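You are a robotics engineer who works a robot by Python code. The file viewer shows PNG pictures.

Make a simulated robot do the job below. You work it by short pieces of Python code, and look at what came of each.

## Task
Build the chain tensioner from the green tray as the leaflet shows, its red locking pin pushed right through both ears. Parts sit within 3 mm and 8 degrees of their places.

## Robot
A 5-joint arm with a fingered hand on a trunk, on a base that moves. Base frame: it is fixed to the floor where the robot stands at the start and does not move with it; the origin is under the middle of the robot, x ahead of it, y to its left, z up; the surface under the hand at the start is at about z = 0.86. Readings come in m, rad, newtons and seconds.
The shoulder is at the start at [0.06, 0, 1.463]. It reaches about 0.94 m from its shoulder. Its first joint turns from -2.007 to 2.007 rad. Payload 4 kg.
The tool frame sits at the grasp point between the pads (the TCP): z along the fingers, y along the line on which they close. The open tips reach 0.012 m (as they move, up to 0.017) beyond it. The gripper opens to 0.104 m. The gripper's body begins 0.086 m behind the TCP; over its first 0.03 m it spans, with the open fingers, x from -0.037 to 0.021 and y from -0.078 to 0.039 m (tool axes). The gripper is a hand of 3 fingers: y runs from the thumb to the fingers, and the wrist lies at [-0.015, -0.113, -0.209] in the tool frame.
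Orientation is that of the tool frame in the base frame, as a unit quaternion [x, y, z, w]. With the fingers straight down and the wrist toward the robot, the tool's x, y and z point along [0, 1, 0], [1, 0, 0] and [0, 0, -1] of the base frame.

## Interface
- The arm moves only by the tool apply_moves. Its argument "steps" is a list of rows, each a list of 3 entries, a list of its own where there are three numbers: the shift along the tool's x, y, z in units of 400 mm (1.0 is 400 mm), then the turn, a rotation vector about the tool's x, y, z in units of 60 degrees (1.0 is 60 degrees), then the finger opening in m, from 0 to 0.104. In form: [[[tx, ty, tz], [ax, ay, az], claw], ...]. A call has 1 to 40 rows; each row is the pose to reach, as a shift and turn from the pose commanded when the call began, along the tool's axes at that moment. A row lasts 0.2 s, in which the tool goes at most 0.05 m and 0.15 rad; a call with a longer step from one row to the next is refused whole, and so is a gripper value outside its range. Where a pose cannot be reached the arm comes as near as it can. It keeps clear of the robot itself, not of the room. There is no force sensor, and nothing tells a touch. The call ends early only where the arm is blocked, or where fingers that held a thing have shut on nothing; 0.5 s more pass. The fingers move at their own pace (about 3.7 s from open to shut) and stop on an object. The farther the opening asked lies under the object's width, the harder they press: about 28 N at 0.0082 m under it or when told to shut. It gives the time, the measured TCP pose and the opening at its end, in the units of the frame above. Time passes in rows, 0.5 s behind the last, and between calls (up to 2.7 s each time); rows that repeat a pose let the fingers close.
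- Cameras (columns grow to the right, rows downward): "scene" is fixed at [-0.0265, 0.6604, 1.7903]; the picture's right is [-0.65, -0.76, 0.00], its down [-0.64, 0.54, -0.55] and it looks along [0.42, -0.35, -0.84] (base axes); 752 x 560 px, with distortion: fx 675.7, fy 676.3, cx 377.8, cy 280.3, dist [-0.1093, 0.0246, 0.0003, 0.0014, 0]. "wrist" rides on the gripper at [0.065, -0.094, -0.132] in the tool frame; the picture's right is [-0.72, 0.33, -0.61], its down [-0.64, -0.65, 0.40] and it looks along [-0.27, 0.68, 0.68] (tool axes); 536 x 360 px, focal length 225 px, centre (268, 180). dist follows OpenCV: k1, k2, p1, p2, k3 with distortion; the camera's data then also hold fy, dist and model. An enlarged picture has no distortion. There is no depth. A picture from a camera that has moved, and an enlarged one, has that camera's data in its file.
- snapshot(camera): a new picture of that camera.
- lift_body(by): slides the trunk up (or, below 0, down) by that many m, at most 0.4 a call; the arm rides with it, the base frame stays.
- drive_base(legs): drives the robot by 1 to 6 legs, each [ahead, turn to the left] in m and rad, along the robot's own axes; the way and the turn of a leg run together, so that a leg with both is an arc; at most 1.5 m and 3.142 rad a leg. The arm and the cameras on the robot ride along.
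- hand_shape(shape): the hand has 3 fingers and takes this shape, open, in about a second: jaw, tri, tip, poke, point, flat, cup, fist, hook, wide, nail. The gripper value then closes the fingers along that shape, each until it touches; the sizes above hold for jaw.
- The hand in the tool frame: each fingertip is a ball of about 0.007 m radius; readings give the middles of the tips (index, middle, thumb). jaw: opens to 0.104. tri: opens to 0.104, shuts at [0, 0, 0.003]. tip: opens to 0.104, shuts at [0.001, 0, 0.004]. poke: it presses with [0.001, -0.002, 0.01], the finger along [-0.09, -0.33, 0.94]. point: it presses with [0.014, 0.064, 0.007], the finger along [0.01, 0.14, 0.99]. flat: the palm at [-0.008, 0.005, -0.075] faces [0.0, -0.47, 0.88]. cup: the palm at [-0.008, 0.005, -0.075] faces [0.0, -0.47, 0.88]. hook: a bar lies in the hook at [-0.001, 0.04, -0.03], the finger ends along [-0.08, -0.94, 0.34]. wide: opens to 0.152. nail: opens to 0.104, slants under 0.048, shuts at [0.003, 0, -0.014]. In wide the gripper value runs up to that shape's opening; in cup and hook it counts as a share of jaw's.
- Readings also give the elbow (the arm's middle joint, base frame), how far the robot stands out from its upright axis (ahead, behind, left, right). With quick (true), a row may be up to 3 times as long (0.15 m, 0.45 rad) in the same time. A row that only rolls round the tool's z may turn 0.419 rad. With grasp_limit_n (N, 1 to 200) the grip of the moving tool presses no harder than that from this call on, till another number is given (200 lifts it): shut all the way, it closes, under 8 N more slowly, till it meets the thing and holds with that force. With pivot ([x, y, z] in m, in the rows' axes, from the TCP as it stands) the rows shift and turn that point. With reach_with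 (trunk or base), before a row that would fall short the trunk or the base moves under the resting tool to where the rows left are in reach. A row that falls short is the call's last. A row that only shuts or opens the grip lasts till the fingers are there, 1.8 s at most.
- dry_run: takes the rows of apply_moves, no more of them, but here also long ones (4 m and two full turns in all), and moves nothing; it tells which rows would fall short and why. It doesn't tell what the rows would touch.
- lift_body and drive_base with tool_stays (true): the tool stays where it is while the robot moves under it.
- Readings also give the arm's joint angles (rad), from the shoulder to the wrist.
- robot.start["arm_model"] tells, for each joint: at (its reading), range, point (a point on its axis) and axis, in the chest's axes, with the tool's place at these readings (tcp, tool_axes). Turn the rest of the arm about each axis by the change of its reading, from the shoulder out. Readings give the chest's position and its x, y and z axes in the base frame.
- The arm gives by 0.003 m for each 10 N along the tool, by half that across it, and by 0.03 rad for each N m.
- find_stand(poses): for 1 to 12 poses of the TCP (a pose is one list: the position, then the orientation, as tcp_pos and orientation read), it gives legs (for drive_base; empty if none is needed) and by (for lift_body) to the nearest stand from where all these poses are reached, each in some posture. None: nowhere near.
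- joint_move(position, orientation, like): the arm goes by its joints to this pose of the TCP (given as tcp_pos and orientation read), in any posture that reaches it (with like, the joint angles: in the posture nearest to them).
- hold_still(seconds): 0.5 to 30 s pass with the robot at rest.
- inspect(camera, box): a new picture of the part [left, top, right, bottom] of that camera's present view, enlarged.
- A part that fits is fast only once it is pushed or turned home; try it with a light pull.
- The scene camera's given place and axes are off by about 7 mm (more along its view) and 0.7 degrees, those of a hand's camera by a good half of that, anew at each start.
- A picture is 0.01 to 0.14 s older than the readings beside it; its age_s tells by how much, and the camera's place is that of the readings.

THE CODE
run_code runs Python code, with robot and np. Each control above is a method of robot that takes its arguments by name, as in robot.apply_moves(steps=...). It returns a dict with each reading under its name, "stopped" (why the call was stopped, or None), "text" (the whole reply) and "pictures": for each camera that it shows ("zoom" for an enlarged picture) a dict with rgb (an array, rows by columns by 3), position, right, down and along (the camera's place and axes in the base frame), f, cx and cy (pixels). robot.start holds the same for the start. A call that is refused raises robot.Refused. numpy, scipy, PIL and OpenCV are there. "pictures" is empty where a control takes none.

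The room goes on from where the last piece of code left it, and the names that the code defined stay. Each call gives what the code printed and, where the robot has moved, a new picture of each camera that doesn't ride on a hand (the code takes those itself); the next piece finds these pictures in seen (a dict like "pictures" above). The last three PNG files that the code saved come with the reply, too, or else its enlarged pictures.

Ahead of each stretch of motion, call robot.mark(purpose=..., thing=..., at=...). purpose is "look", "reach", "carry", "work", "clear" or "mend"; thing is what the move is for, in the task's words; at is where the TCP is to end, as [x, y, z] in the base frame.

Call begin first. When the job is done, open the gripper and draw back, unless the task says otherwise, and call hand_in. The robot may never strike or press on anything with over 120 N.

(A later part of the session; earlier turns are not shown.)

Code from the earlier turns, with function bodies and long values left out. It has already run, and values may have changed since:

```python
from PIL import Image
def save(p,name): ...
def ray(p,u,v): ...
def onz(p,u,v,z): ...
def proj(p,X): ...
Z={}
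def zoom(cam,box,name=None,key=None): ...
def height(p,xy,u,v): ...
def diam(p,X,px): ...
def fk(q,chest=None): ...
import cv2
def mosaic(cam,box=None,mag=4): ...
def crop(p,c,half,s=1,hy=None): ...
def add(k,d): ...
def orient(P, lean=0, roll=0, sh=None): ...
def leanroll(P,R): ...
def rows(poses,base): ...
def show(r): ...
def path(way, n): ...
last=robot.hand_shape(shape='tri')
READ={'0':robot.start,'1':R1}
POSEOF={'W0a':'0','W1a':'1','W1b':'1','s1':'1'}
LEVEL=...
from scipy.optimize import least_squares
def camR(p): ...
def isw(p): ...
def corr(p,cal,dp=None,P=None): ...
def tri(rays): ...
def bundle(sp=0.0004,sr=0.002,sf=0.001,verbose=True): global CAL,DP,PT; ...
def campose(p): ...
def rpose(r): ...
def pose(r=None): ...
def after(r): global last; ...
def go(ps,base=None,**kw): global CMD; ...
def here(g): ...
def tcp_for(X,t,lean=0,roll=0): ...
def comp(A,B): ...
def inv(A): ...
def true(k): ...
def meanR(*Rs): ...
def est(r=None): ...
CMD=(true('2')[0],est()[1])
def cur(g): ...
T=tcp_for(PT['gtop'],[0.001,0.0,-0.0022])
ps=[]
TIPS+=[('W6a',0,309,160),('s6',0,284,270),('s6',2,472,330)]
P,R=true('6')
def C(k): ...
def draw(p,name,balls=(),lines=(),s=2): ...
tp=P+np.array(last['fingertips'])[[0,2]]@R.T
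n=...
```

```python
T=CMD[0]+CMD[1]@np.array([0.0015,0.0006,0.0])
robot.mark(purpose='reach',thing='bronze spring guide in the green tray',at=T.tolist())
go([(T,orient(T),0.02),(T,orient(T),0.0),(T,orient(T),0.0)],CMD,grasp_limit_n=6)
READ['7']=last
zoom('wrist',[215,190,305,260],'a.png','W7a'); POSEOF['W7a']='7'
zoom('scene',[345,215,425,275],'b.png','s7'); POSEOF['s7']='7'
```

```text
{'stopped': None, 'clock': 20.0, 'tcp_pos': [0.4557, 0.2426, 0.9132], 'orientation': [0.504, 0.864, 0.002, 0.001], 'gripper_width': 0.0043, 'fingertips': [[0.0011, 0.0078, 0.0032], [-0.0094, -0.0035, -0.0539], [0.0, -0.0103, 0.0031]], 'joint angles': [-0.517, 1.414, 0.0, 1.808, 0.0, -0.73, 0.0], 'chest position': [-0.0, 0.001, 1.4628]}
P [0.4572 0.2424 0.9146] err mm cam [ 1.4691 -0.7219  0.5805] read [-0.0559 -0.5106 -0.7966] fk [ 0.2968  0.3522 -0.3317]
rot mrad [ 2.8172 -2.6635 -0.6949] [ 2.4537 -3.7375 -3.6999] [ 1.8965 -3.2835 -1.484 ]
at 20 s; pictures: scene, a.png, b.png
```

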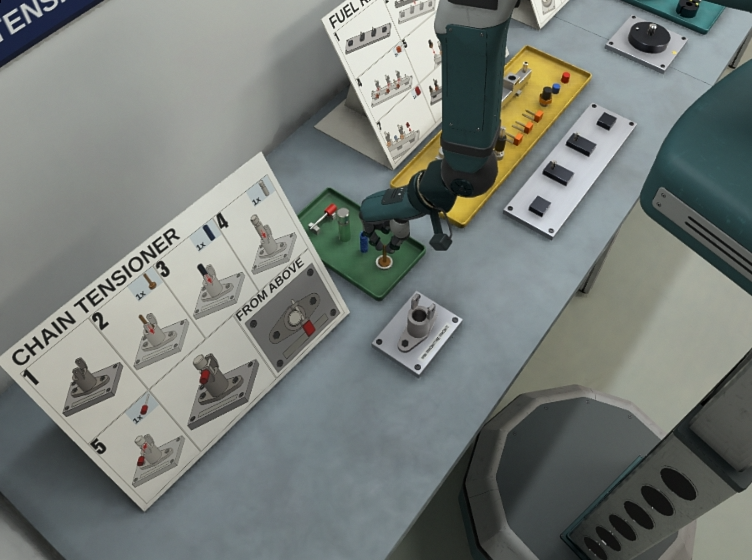

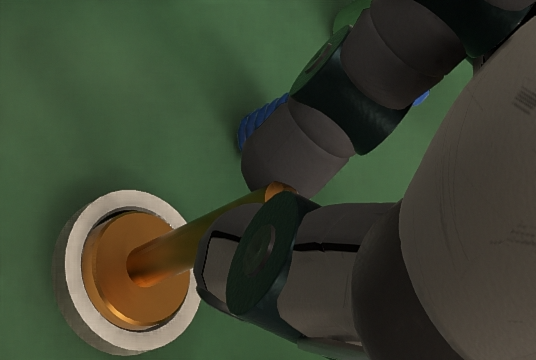

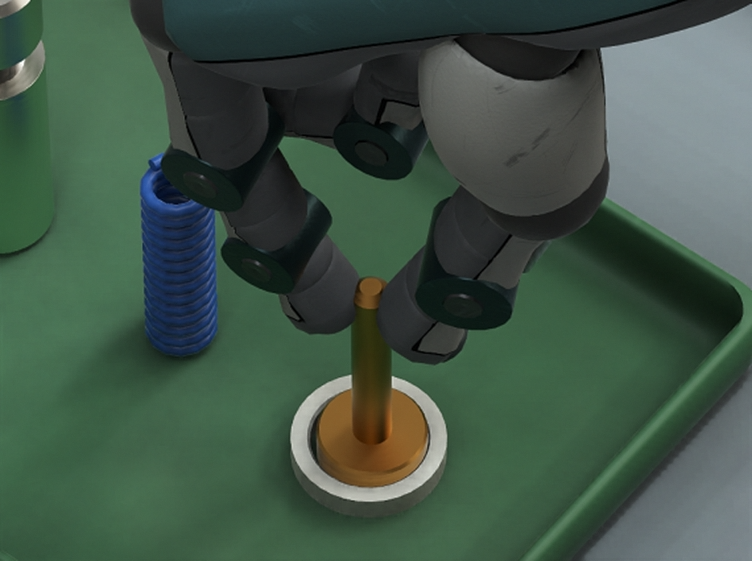

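```python
ez=np.mean([PT[n][2] for n in LEVEL[3]]); print(ez)
B=onz(C('h0'),366,292,ez-0.028); print(B)
T=tcp_for([B[0],B[1],ez+0.008],[0.0005,-0.001,0.048]); print(T)
robot.mark(purpose='carry',thing='bronze spring guide to the housing bore',at=T.tolist())
c=CMD[0]
go(path([cur(0),[c[0],c[1],c[2]+0.025,0,0,0],[c[0]-0.02,c[1]+0.007,0.99,0,0,0],[T[0]+0.05,T[1]-0.017,1.016,0,0,0],[*T,0,0,0]],18)+[(T,orient(T),0)],CMD)
READ['8']=last
W8=mosaic('wrist',[100,130,400,360],4)
Z['W8a']=crop(W8,(900,1020),450,1.4,400); POSEOF['W8a']='8'; save(Z['W8a'],'a.png')
zoom('scene',[375,255,465,335],'b.png','s8'); POSEOF['s8']='8'
```

```text
0.951637375683408
[0.3209 0.289  0.9236]
[0.322  0.2894 1.0076]
{'stopped': None, 'clock': 23.9, 'tcp_pos': [0.3218, 0.2878, 1.0053], 'orientation': [0.38, 0.925, 0.001, -0.001], 'gripper_width': 0.0042, 'fingertips': [[0.0009, 0.0086, 0.0043], [-0.0087, -0.0024, -0.0589], [0.0, -0.0103, 0.0031]], 'joint angles': [-0.794, 1.147, 0.0, 2.241, 0.0, -0.894, 0.002], 'chest position': [0.0001, 0.0012, 1.4628]}
P [0.3214 0.288  1.0066] err mm cam [-0.6396 -1.3586 -1.0232] read [-0.1964 -1.5627 -2.3374] fk [-0.4098 -0.6039 -1.3367]
rot mrad [ 1.5636  1.9627 -2.1924] [ 2.6072  1.0966 -5.0848] [ 2.1393 -0.3775 -4.0316]
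at 24 s; pictures: scene, a.png, b.png
```

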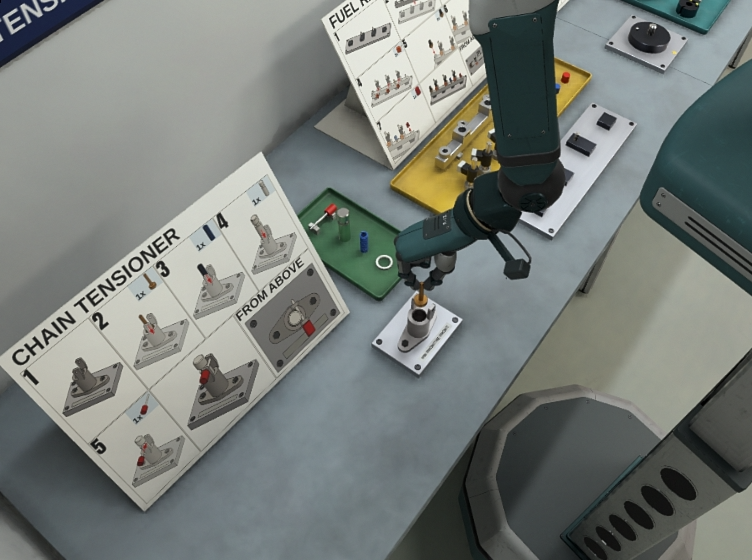

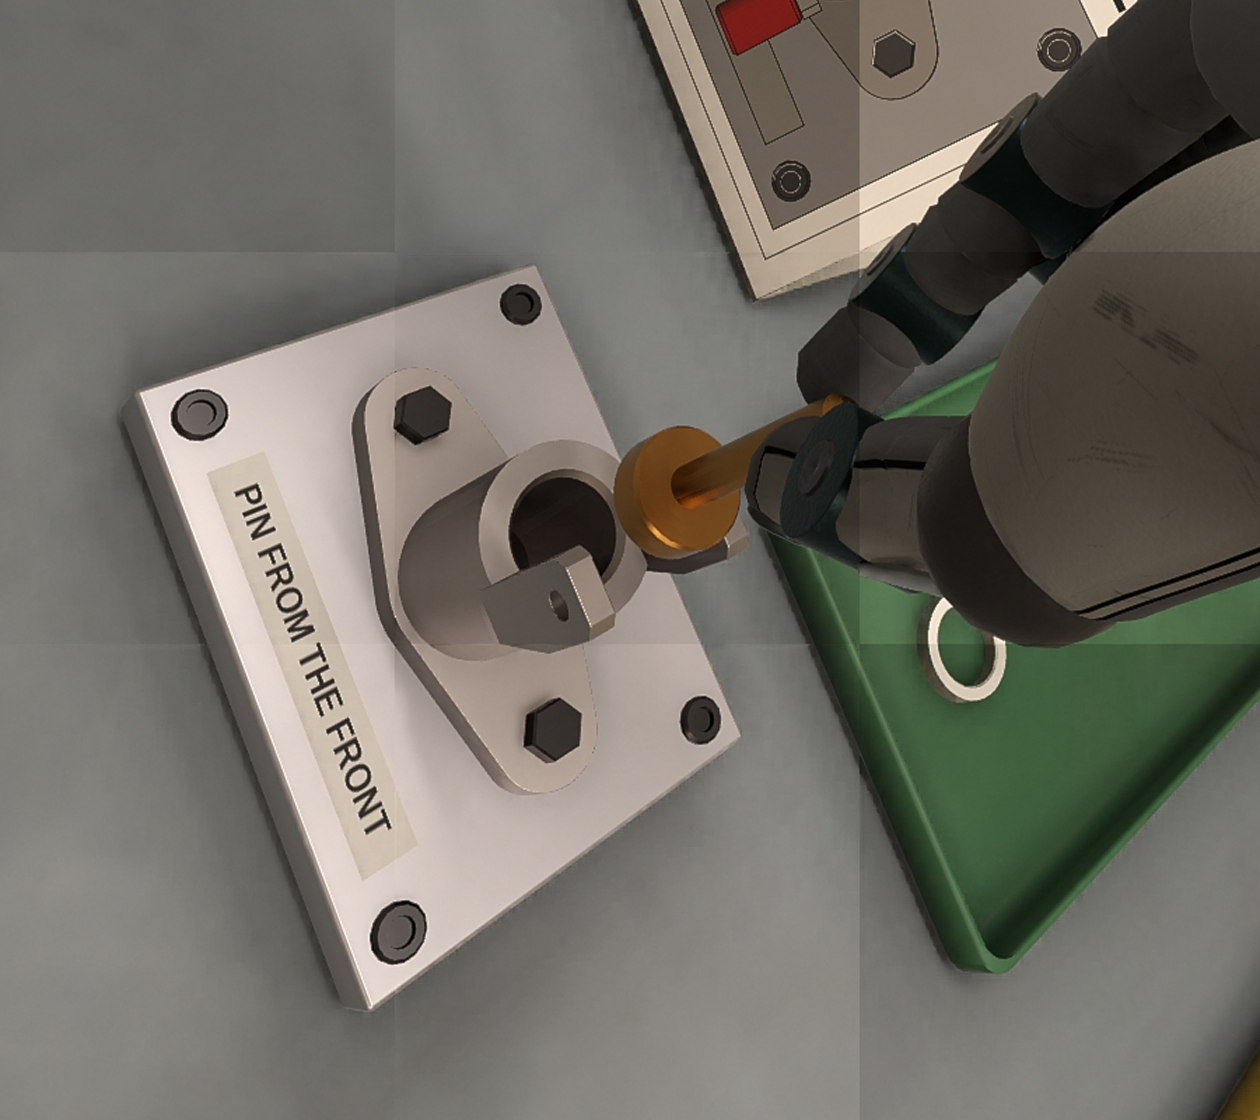

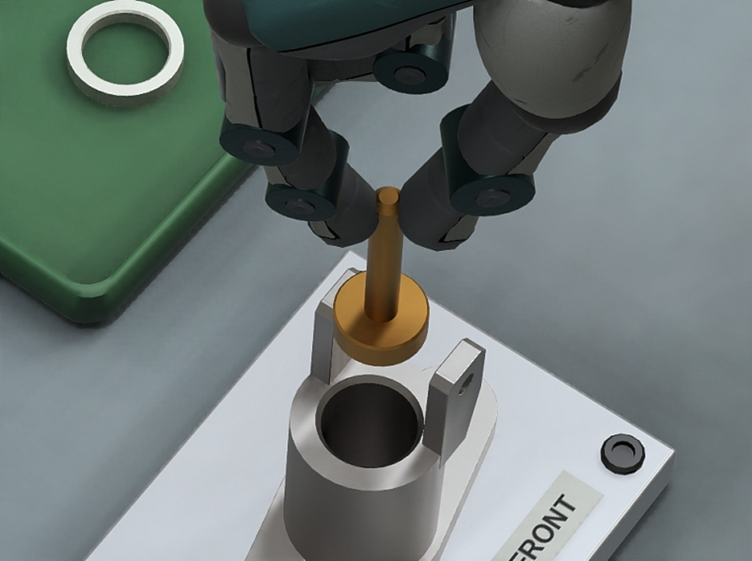

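```python
add('W8a',dict(c4=(536,266),c3=(137,393),c2=(370,1010),c1=(741,736),s4=(522,303),s3=(202,413),s2=(400,932),L2=(774,228),L6=(803,125),L7=(767,143)))
Z['W8b']=crop(zoom('wrist',[188,222,278,282]),(268,180),268,2.4,180); POSEOF['W8b']='8'; save(Z['W8b'],'a.png')
Z['s8b']=crop(Z['s8'],(390,340),150,3,170); save(Z['s8b'],'b.png')
```

```text
at 24 s; pictures: a.png, b.png
```

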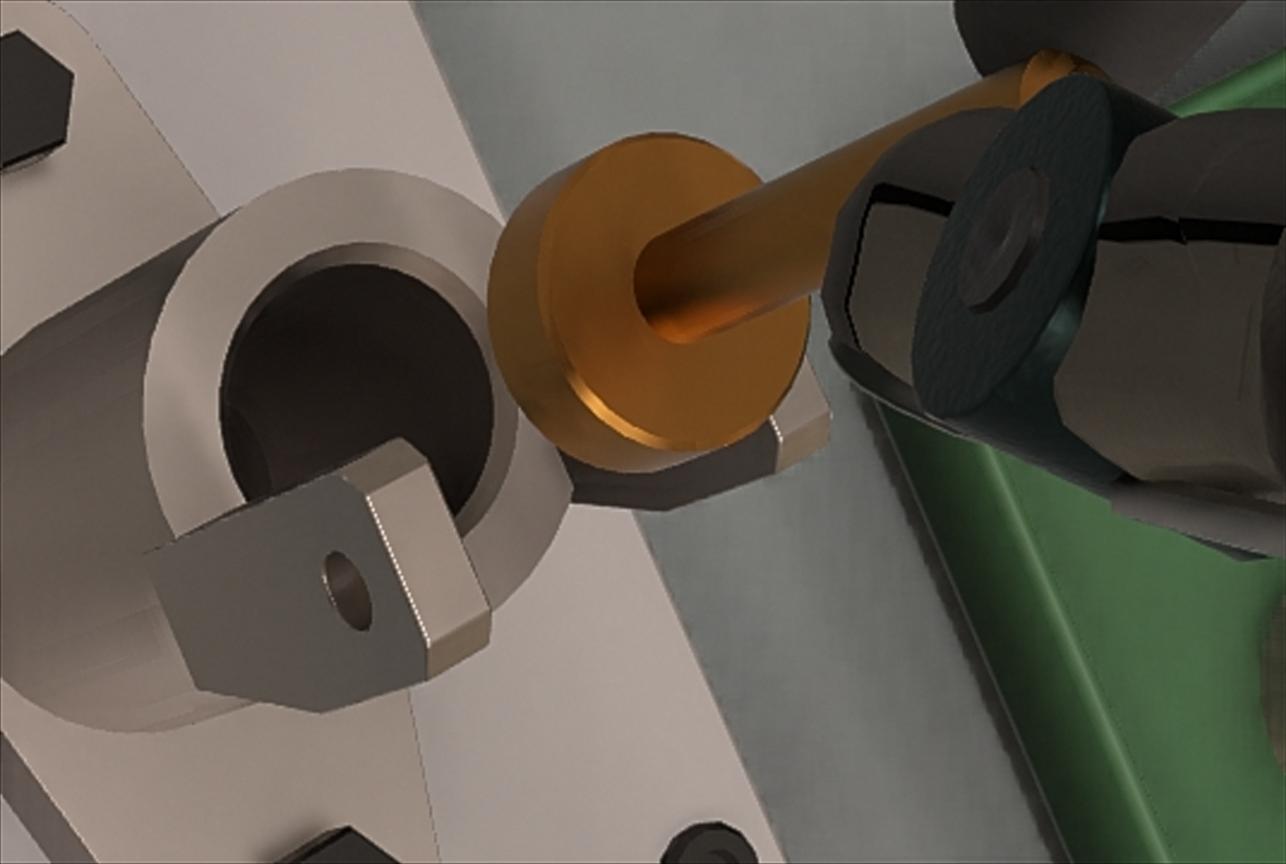

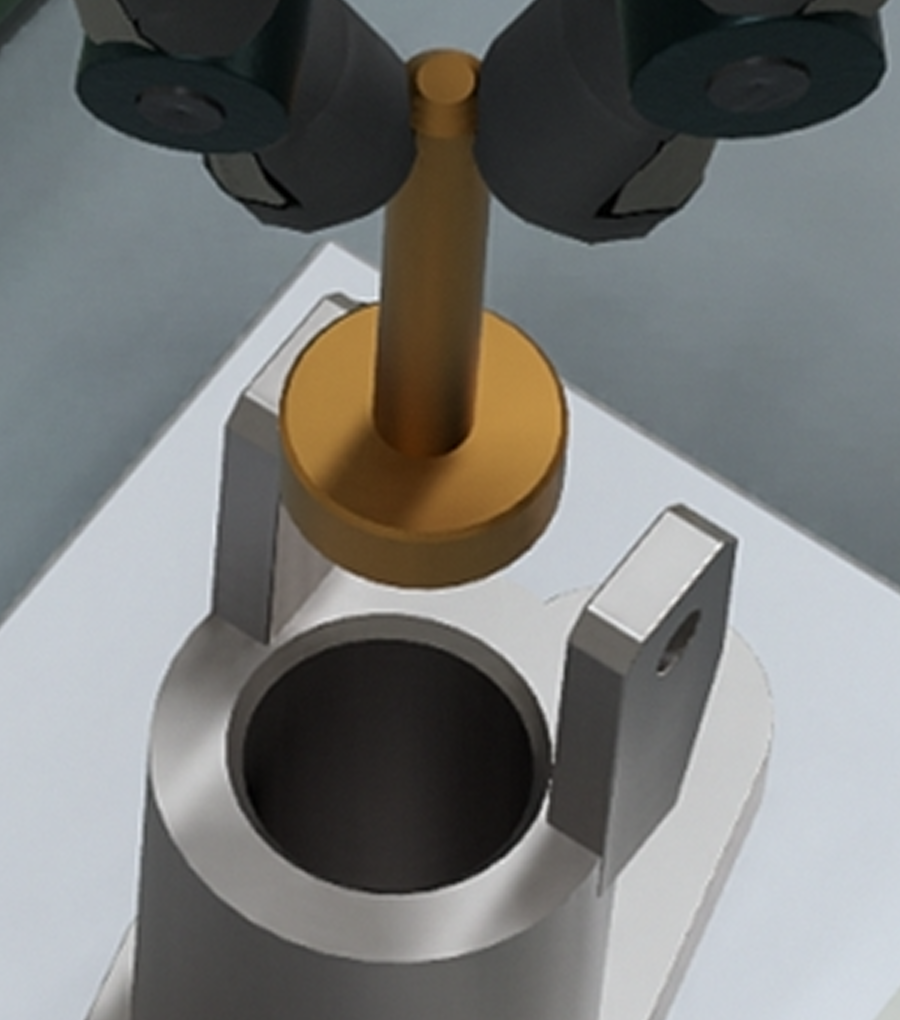

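```python
add('W8b',dict(nOL=(369,496),nIL=(427,459),nIR=(490,611),nOR=(429,646),fIR=(781,441),fOR=(831,412),nH=(347,591)))
add('s8b',dict(nIL=(587,608),nOL=(639,643),nOR=(724,540),nIR=(673,508),nH=(679,642),c1=(330,241)))
add('h0',dict(nH=(513,236)))
sd=bundle(sp=0.0007)
def fitcirc(pts,x0):
    def res(x):
        r=[]
        for k,j,L in pts:
            c=C(k)
            for u,v in L: r.append(np.linalg.norm((onz(c,u,v,x[2])-x[:3])[:2])-x[3+j])
        return np.array(r)*1e3
    s=least_squares(res,x0,x_scale=1e-3); return s.x,s.fun
BOREPTS=[('W8b',0,[(220,398),(365,242),(518,412),(260,295),(464,538),(490,318),(243,497)]),('s8b',0,[(226,752),(390,613),(555,758),(390,894)]),('h0',0,[(283,290),(366,221),(366,365),(450,295)]),('W8b',1,[(143,395),(360,168),(495,612),(172,532),(560,520)]),('s8b',1,[(151,750),(390,962)])]
x,f=fitcirc(BOREPTS,[*B,0.0117,0.017]); print(x,f); B=x[:3]
def T2(*a): return tri([ray(C(k),u,v) for k,u,v in a])
D,e=T2(('W8b',681,288),('s8b',424,415)); print('disc top',D,e,(D-B)*1e3)
G,e=T2(('W8b',1083,97),('s8b',445,77)); print('stem top',G,e,(G-B)*1e3)
P,R=true('8'); print(P,R.T@(D-P)*1e3,R.T@(G-P)*1e3)
for n in LEVEL[3]+['nH']+LEVEL[0]: print(n,(PT[n]-B)*1e3)
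def circ(c,r,n=(0,0,1)):
    n=np.array(n,float);n/=np.linalg.norm(n);a=np.cross(n,[0.3,0.9,0.1]);a/=np.linalg.norm(a);b=np.cross(n,a);t=np.linspace(0,2*np.pi,60)[:,None]
    return c+r*(np.cos(t)*a+np.sin(t)*b)
ax=(G-D)/np.linalg.norm(G-D)
L=[circ(B,x[3]),circ(B,x[4]),circ(D-ax*0.0007,0.01,ax),circ(D-ax*0.0073,0.01,ax),circ(D,0.0035,ax),circ(G-ax*0.0018,0.0035,ax)]
draw(C('W8b'),'a.png',lines=L,s=1);draw(C('s8b'),'b.png',lines=L,s=1)
```

```text
cal [ 3.3633 -5.09   -5.2407  1.9187  0.9158 -1.7084  9.5961 -7.7529  1.6376  1.0309 -2.5378 -3.1145  0.0085  0.0468] 
sd [2.9579 2.5613 1.9414 2.7632 3.0924 3.2842 2.7298 2.8245 2.1321 0.5753 0.6206 1.0253 0.9947 0.9886] rms 0.5490515880427953
dp 0 [ 0.2267 -0.4666  0.4454 -0.0629 -0.142   0.114 ]
dp 1 [-0.3395  0.3169  0.3897 -0.1283  0.6673 -0.3211]
dp 2 [ 0.0525 -0.1237  0.0969 -0.39   -0.8504  0.3172]
dp 5 [-0.0585  0.2727  0.0847 -0.1801  0.1414 -0.1383]
dp 6 [-0.0054  0.033   0.0181  0.292  -0.2917 -0.0439]
dp 7 [ 0. -0. -0. -0.  0.  0.]
dp 8 [ 0.5554 -0.09   -0.1462  0.5184  0.4419  0.0735]
('S0a', 'b1c', 436, 793) [-1.1593  2.2672]
('S0a', 'b2a', 384, 599) [ 0.1272 -2.3356]
('W1a', 0, 615, 238) [-0.9603  1.0291]
('s1', 0, 296, 243) [1.1441 0.9638]
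('s1', 2, 414, 256) [ 0.7013 -1.3366]
('W2a', 0, 256, 133) [-0.5172 -1.3511]
('W2a', 1, 316, 183) [ 1.1002 -0.6276]
('s2', 0, 245, 320) [-1.4629  0.8682]
('s6', 0, 284, 270) [0.1174 1.1348]
('s6', 2, 472, 330) [ 0.8086 -1.0161]
[0.3203 0.2889 0.9239 0.0115 0.0169] [-0.0827  0.0776  0.0016 -0.109   0.0032 -0.156  -0.014   0.0859  0.0565  0.1302 -0.1018  0.0959 -0.0173  0.0508 -0.021   0.0308  0.0886  0.0798
  0.0318 -0.1807 -0.0192 -0.0311]
disc top [0.3213 0.2876 0.966 ] [np.float64(0.000511057241492741), np.float64(0.000511057241492695)] [ 0.9764 -1.367  42.0365]
stem top [0.3219 0.2881 1.0079] [np.float64(0.0006127291888524268), np.float64(0.0006127291888525132)] [ 1.6308 -0.7873 83.9824]
[0.3219 0.2884 1.0067] [-0.3219 -1.05   40.7116] [-0.2638 -0.1694 -1.2342]
fOL [17.3516 -0.0662 26.8866]
fIL [12.9817 -1.2814 26.8166]
fIR [ 15.0431 -10.8894  26.8451]
fOR [19.4339 -9.6444 26.9029]
nIL [-10.8657  -6.6571  26.8925]
nOL [-15.1214  -7.7408  26.8189]
nOR [-12.9968 -17.4419  26.8668]
nIR [ -8.7377 -16.4515  26.8888]
nH [-14.2052 -12.7377  19.8193]
c1 [ 56.3008 -47.3938 -48.5687]
c2 [-29.6606 -67.623  -48.6082]
c3 [-56.4804  47.4931 -48.5813]
c4 [ 29.4803  67.8139 -48.6274]
at 24 s; pictures: a.png, b.png
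```

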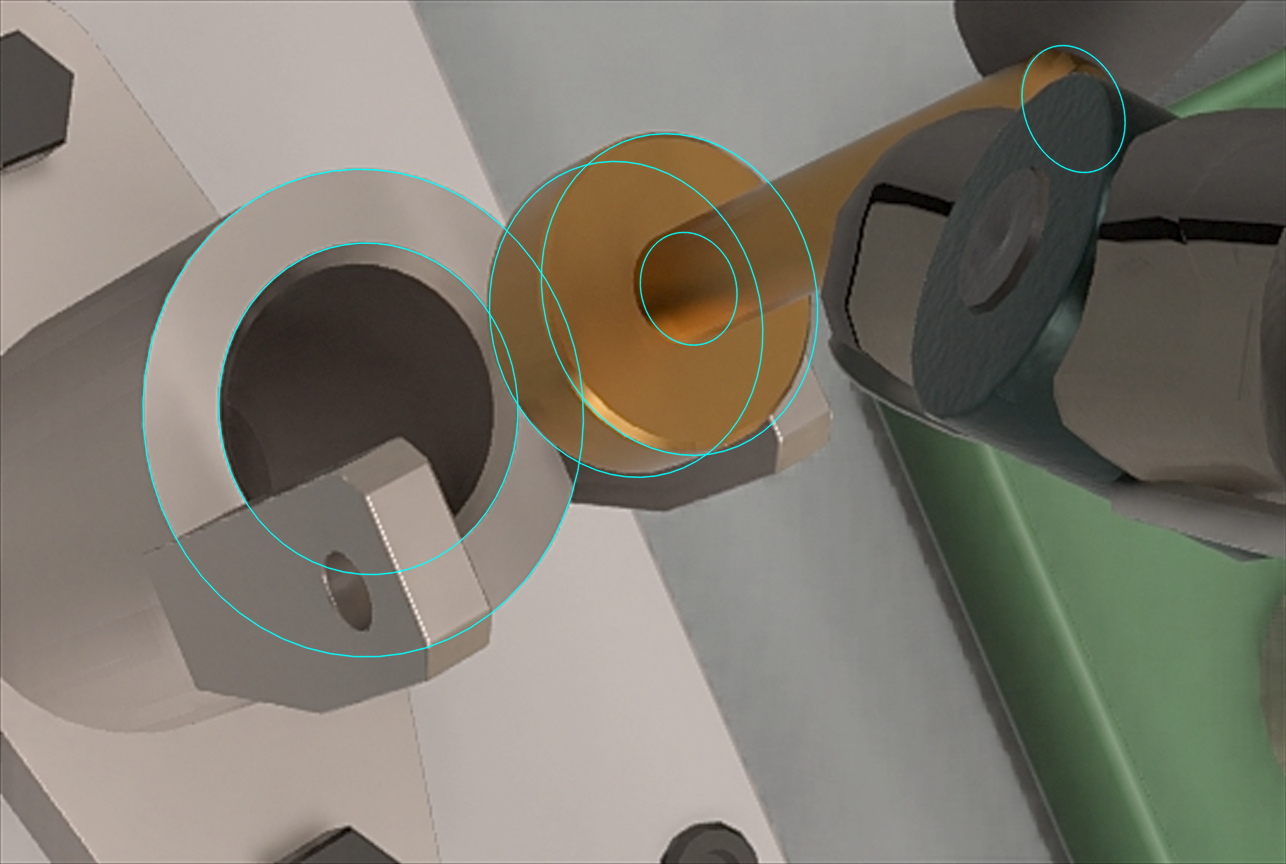

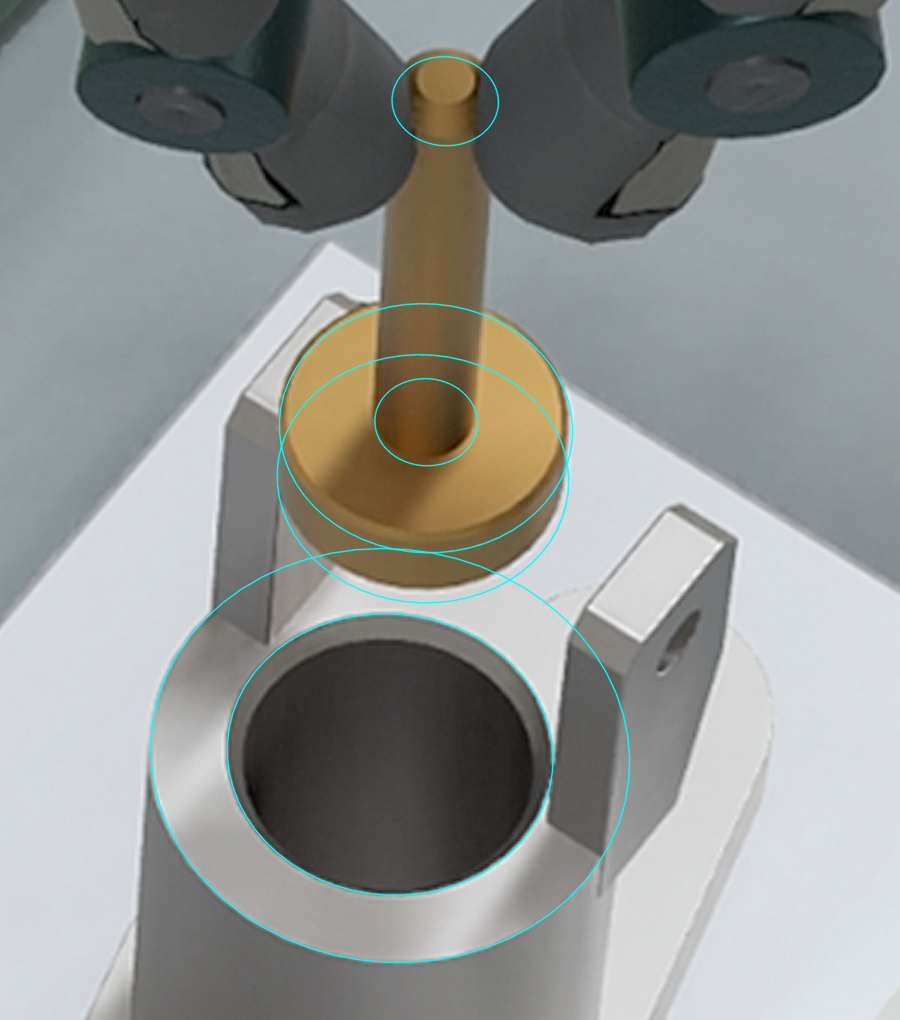

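```python
p1=crop(zoom('wrist',[188,222,278,282]),(268,180),268,2.4,180); p2=crop(zoom('scene',[375,255,465,335]),(390,340),150,3,170)
print(p1['age_s'],Z['W8b']['age_s'],p2['age_s'],Z['s8']['age_s'],p1['position']-Z['W8b']['position'])
draw(corr(p1,CAL,DP['8'],pose()[0]),'a.png',lines=L,s=1);draw(corr(p2,CAL),'b.png',lines=L,s=1)
```

```text
0.036 0.036 0.107 0.107 [0. 0. 0.]
at 24 s; pictures: a.png, b.png
```

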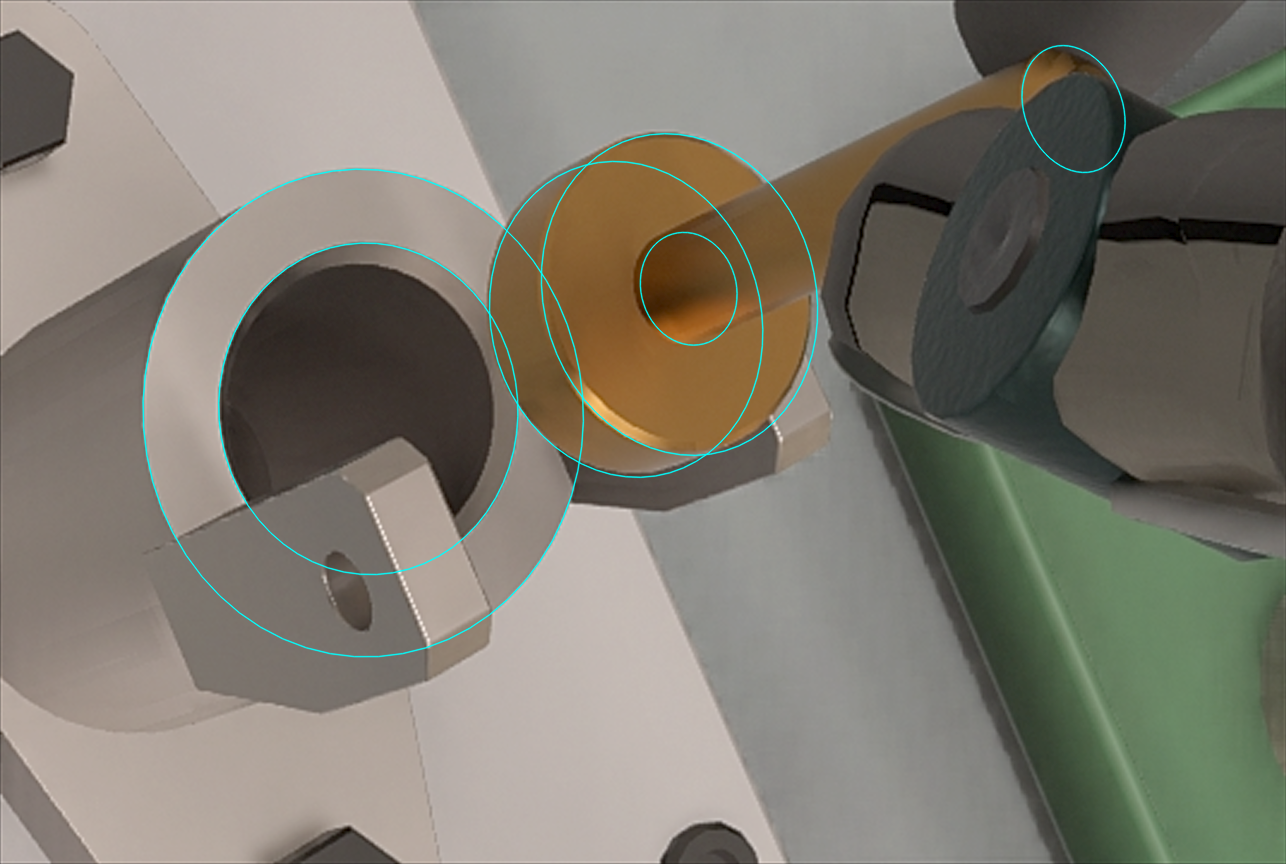

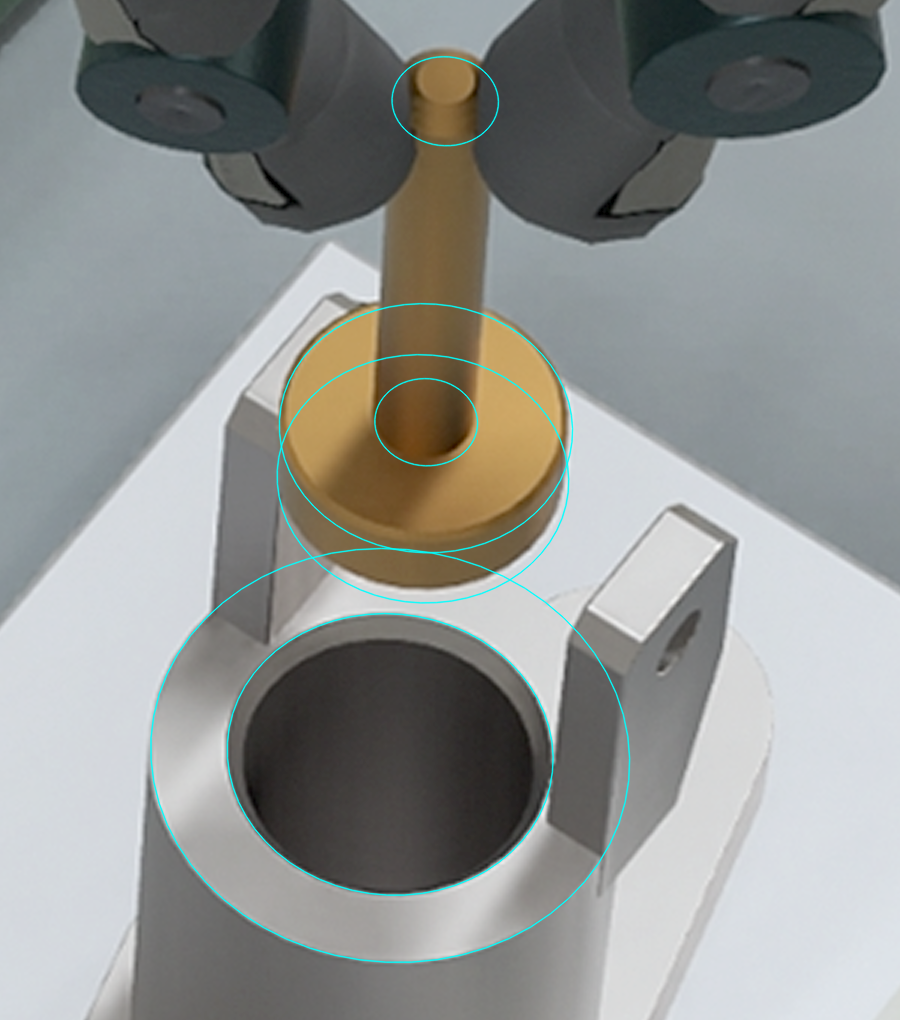

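```python
T=CMD[0]+np.array([-0.0011,0.0008,-0.031])
robot.mark(purpose='carry',thing='bronze spring guide into the housing bore',at=T.tolist())
go(path([cur(0),[T[0],T[1],T[2]+0.02,0,0,0],[*T,0,0,0]],7),CMD)
def look(k,wb,sb,ws=2.4,ss=1.3):
    READ[k]=last
    Z['W'+k]=crop(zoom('wrist',wb),(268,180),268,ws,180); POSEOF['W'+k]=k; save(Z['W'+k],'a.png')
    Z['s'+k]=crop(zoom('scene',sb),(376,280),376,ss,280); POSEOF['s'+k]=k; save(Z['s'+k],'b.png')
look('9',[195,215,290,279],[385,275,455,335])
```

```text
{'stopped': None, 'clock': 25.6, 'tcp_pos': [0.321, 0.2889, 0.9757], 'orientation': [0.376, 0.927, 0.0, 0.001], 'gripper_width': 0.0042, 'fingertips': [[0.0009, 0.0086, 0.0043], [-0.0087, -0.0024, -0.0589], [0.0, -0.0103, 0.0031]], 'joint angles': [-0.798, 1.243, 0.0, 2.166, 0.0, -0.915, -0.002], 'chest position': [-0.0, 0.0011, 1.4628]}
P [0.3213 0.2888 0.9744] err mm cam [ 0.4    -1.3249 -2.2809] read [ 0.1036 -1.2627 -0.9374] fk [ 0.3536  0.2763 -0.8496]
rot mrad [-2.0566 -0.9105  0.7015] [-0.7518 -1.8526  0.3804] [ 0.4595 -2.0967 -0.291 ]
at 26 s; pictures: scene, a.png, b.png
```

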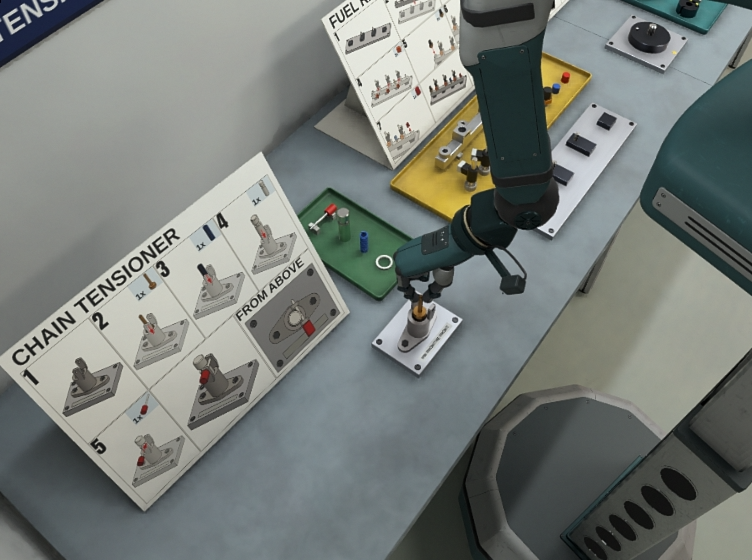

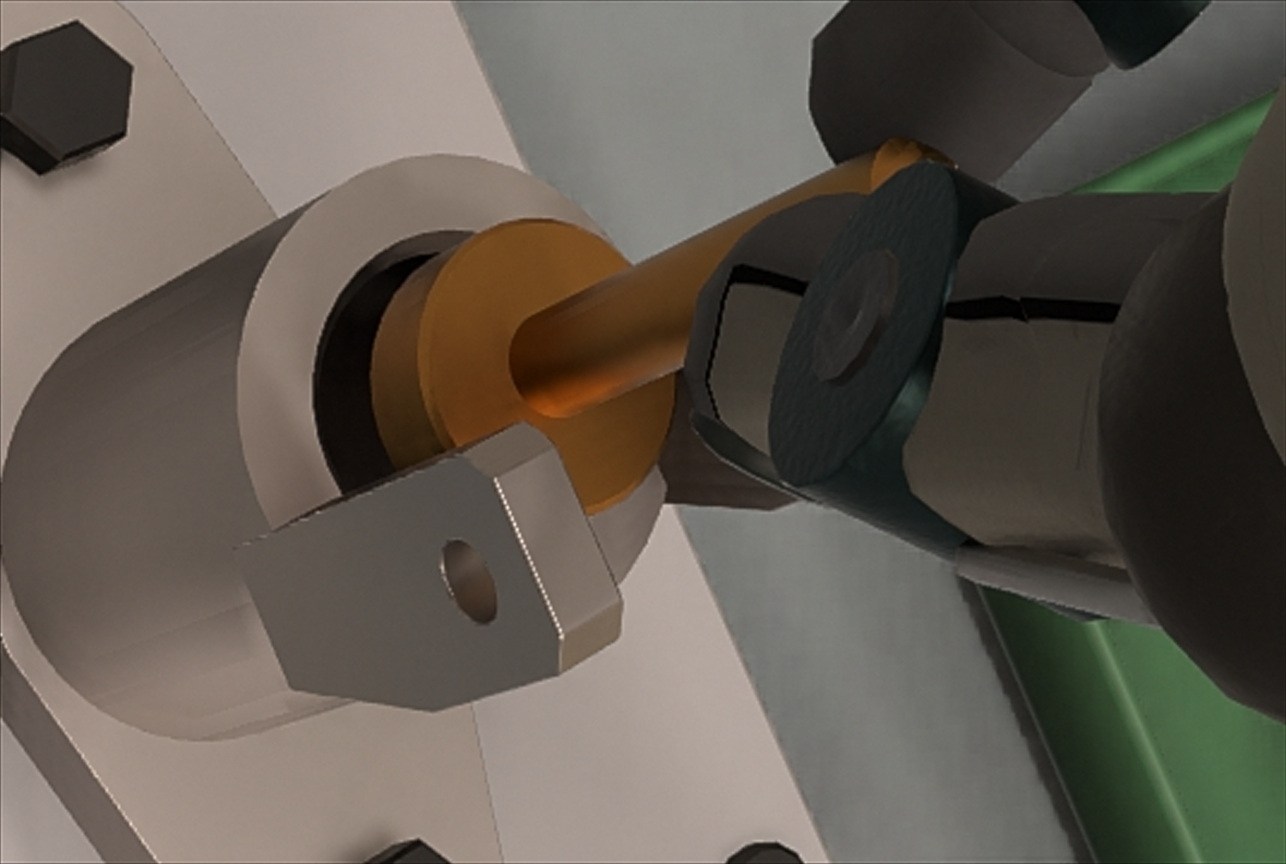

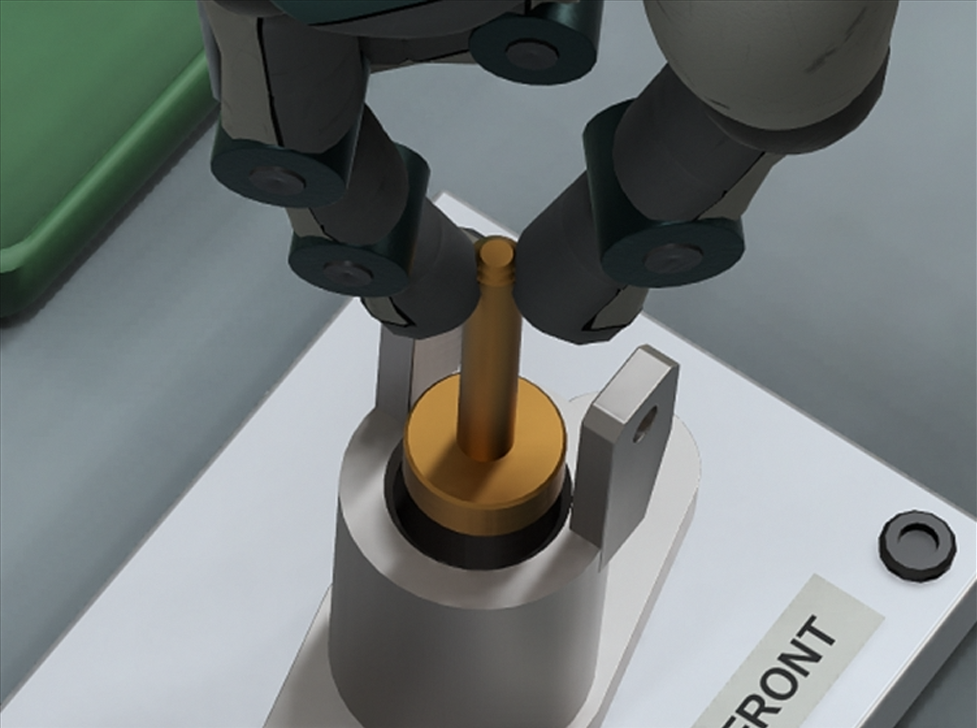

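```python
add('W9',dict(nOL=(496,478),nIL=(555,445),nIR=(622,602),nOR=(562,637),nH=(469,581)))
sd=bundle(sp=0.0007,verbose=False); print(CAL*1e3,DP['9']*1e3)
BOREPTS+=[('W9',0,[(313,385),(455,230),(342,492)]),('W9',1,[(237,385),(445,154),(271,528)])]
x,f=fitcirc(BOREPTS,[*B,0.0117,0.017]); print(x,f); B=x[:3]
D,e=T2(('W9',553,365),('s9',486,436)); print('disc top',D,e,(D-B)*1e3)
G,e=T2(('W9',932,185),('s9',497,252)); print('stem top',G,e,(G-B)*1e3)
P,R=true('9'); print(P,R.T@(D-P)*1e3,R.T@(G-P)*1e3, (P-CMD[0])*1e3)
```

```text
[ 3.8143 -5.6117 -5.696   2.5754  1.4769 -2.0271 10.4011 -7.8499  1.2883  1.0499 -2.325  -2.9622  0.0074  0.0504] [ 0.07   -0.0351 -0.0236  0.4826  0.548   0.3824]
[0.3203 0.2887 0.9235 0.0115 0.0169] [-0.0357  0.1182 -0.0011 -0.0584 -0.0049 -0.143   0.0201  0.0875  0.0572  0.1657 -0.0597  0.0971 -0.0168  0.0929  0.0146  0.0894  0.1412  0.0834
  0.0793 -0.1784 -0.0077  0.0224 -0.1228 -0.0941 -0.1168 -0.1116 -0.0964 -0.0216]
disc top [0.3204 0.2881 0.9351] [np.float64(0.00010976912509841113), np.float64(0.00010976912509844405)] [ 0.0115 -0.5149 11.6791]
stem top [0.3208 0.2888 0.977 ] [np.float64(0.00035602710435919845), np.float64(0.00035602710435935837)] [ 0.4608  0.1812 53.5035]
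[0.3218 0.2894 0.9747] [ 0.2368 -1.8485 39.6099] [ 0.3129 -1.0681 -2.2153] [ 0.8826 -0.7769 -1.8985]
at 26 s; pictures: none, as the robot has not moved
```

```python
T=CMD[0]+np.array([0.0001,0.0005,-0.013])
robot.mark(purpose='carry',thing='bronze spring guide into the housing bore',at=T.tolist())
go(path([cur(0),[T[0],T[1],T[2]+0.011,0,0,0],[*T,0,0,0]],6),CMD)
zoom('scene',[385,275,455,335],'c.png')
INS=CMD[0].copy()
look('10',[195,215,290,279],[385,275,455,335],1.5,1); del READ['10']
```

```text
{'stopped': None, 'clock': 27.0, 'tcp_pos': [0.3222, 0.2911, 0.9621], 'orientation': [0.376, 0.927, 0.0, 0.0], 'gripper_width': 0.0042, 'fingertips': [[0.0009, 0.0086, 0.0043], [-0.0087, -0.0024, -0.0589], [0.0, -0.0103, 0.0031]], 'joint angles': [-0.799, 1.281, 0.0, 2.133, 0.0, -0.92, -0.002], 'chest position': [0.0001, 0.0011, 1.4628]}
P [0.3218 0.2906 0.9635] err mm cam [ 0.8405 -0.0812 -0.1753] read [ 1.2036  0.4373 -1.5374] fk [ 0.6276  0.6163 -0.2732]
rot mrad [-0.3075  0.277   0.1063] [ 0.      0.     -0.3285] [ 0.4613 -2.0963  0.0001]
at 27 s; pictures: scene, c.png, a.png, b.png
```

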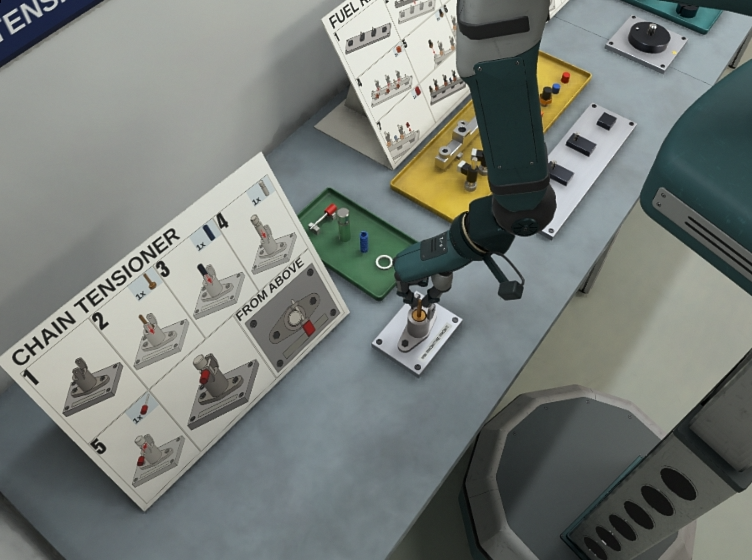

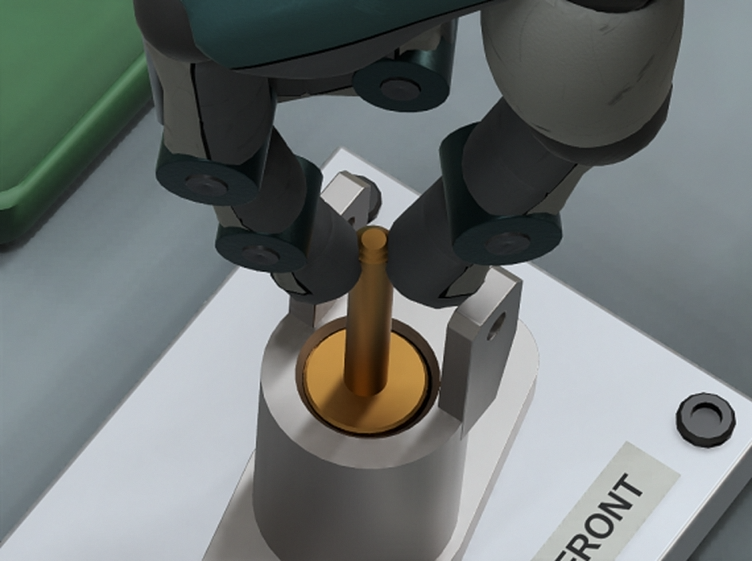

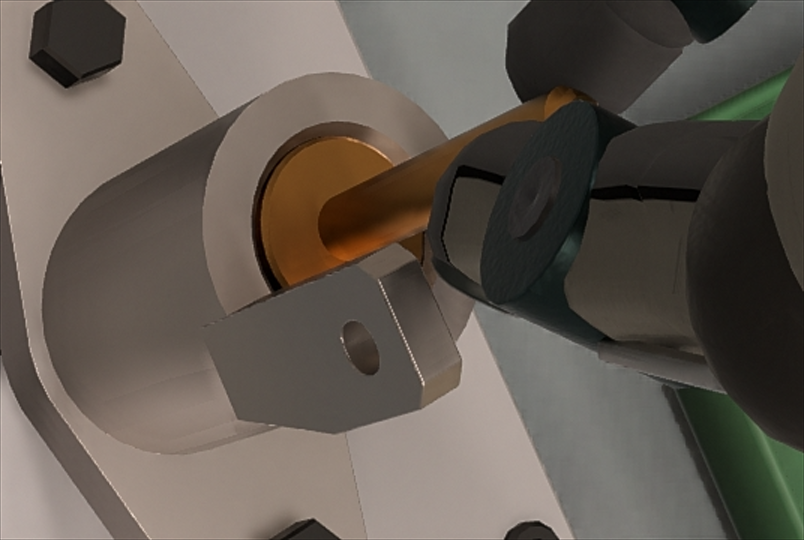

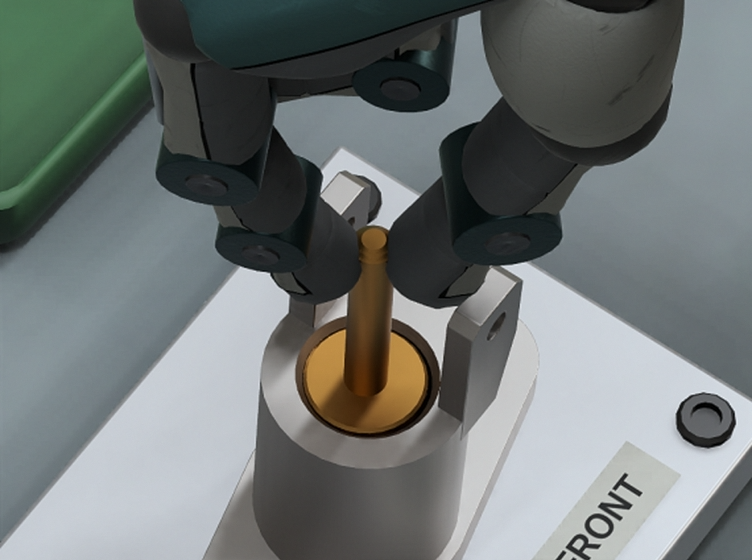

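```python
robot.mark(purpose='clear',thing='bronze spring guide',at=CMD[0].tolist())
go([(CMD[0],CMD[1],0.015)],CMD)
look('11',[195,215,290,279],[385,275,455,335])
```

```text
{'stopped': None, 'clock': 28.3, 'tcp_pos': [0.3223, 0.2912, 0.9625], 'orientation': [0.376, 0.927, 0.001, 0.0], 'gripper_width': 0.0148, 'fingertips': [[0.0003, 0.0146, 0.0039], [-0.0077, -0.0035, -0.0493], [-0.0007, -0.0142, 0.0025]], 'joint angles': [-0.799, 1.279, 0.0, 2.133, 0.0, -0.92, -0.002], 'chest position': [-0.0, 0.0011, 1.4628]}
P [0.322  0.2907 0.9638] err mm cam [1.0009 0.0689 0.1844] read [ 1.3036  0.5373 -1.1374] fk [1.2239 1.3316 0.5085]
rot mrad [ 0.0824 -0.1778  0.0933] [ 1.8528 -0.7512 -0.3285] [ 1.8945 -3.4913 -0.0011]
at 28 s; pictures: scene, a.png, b.png
```

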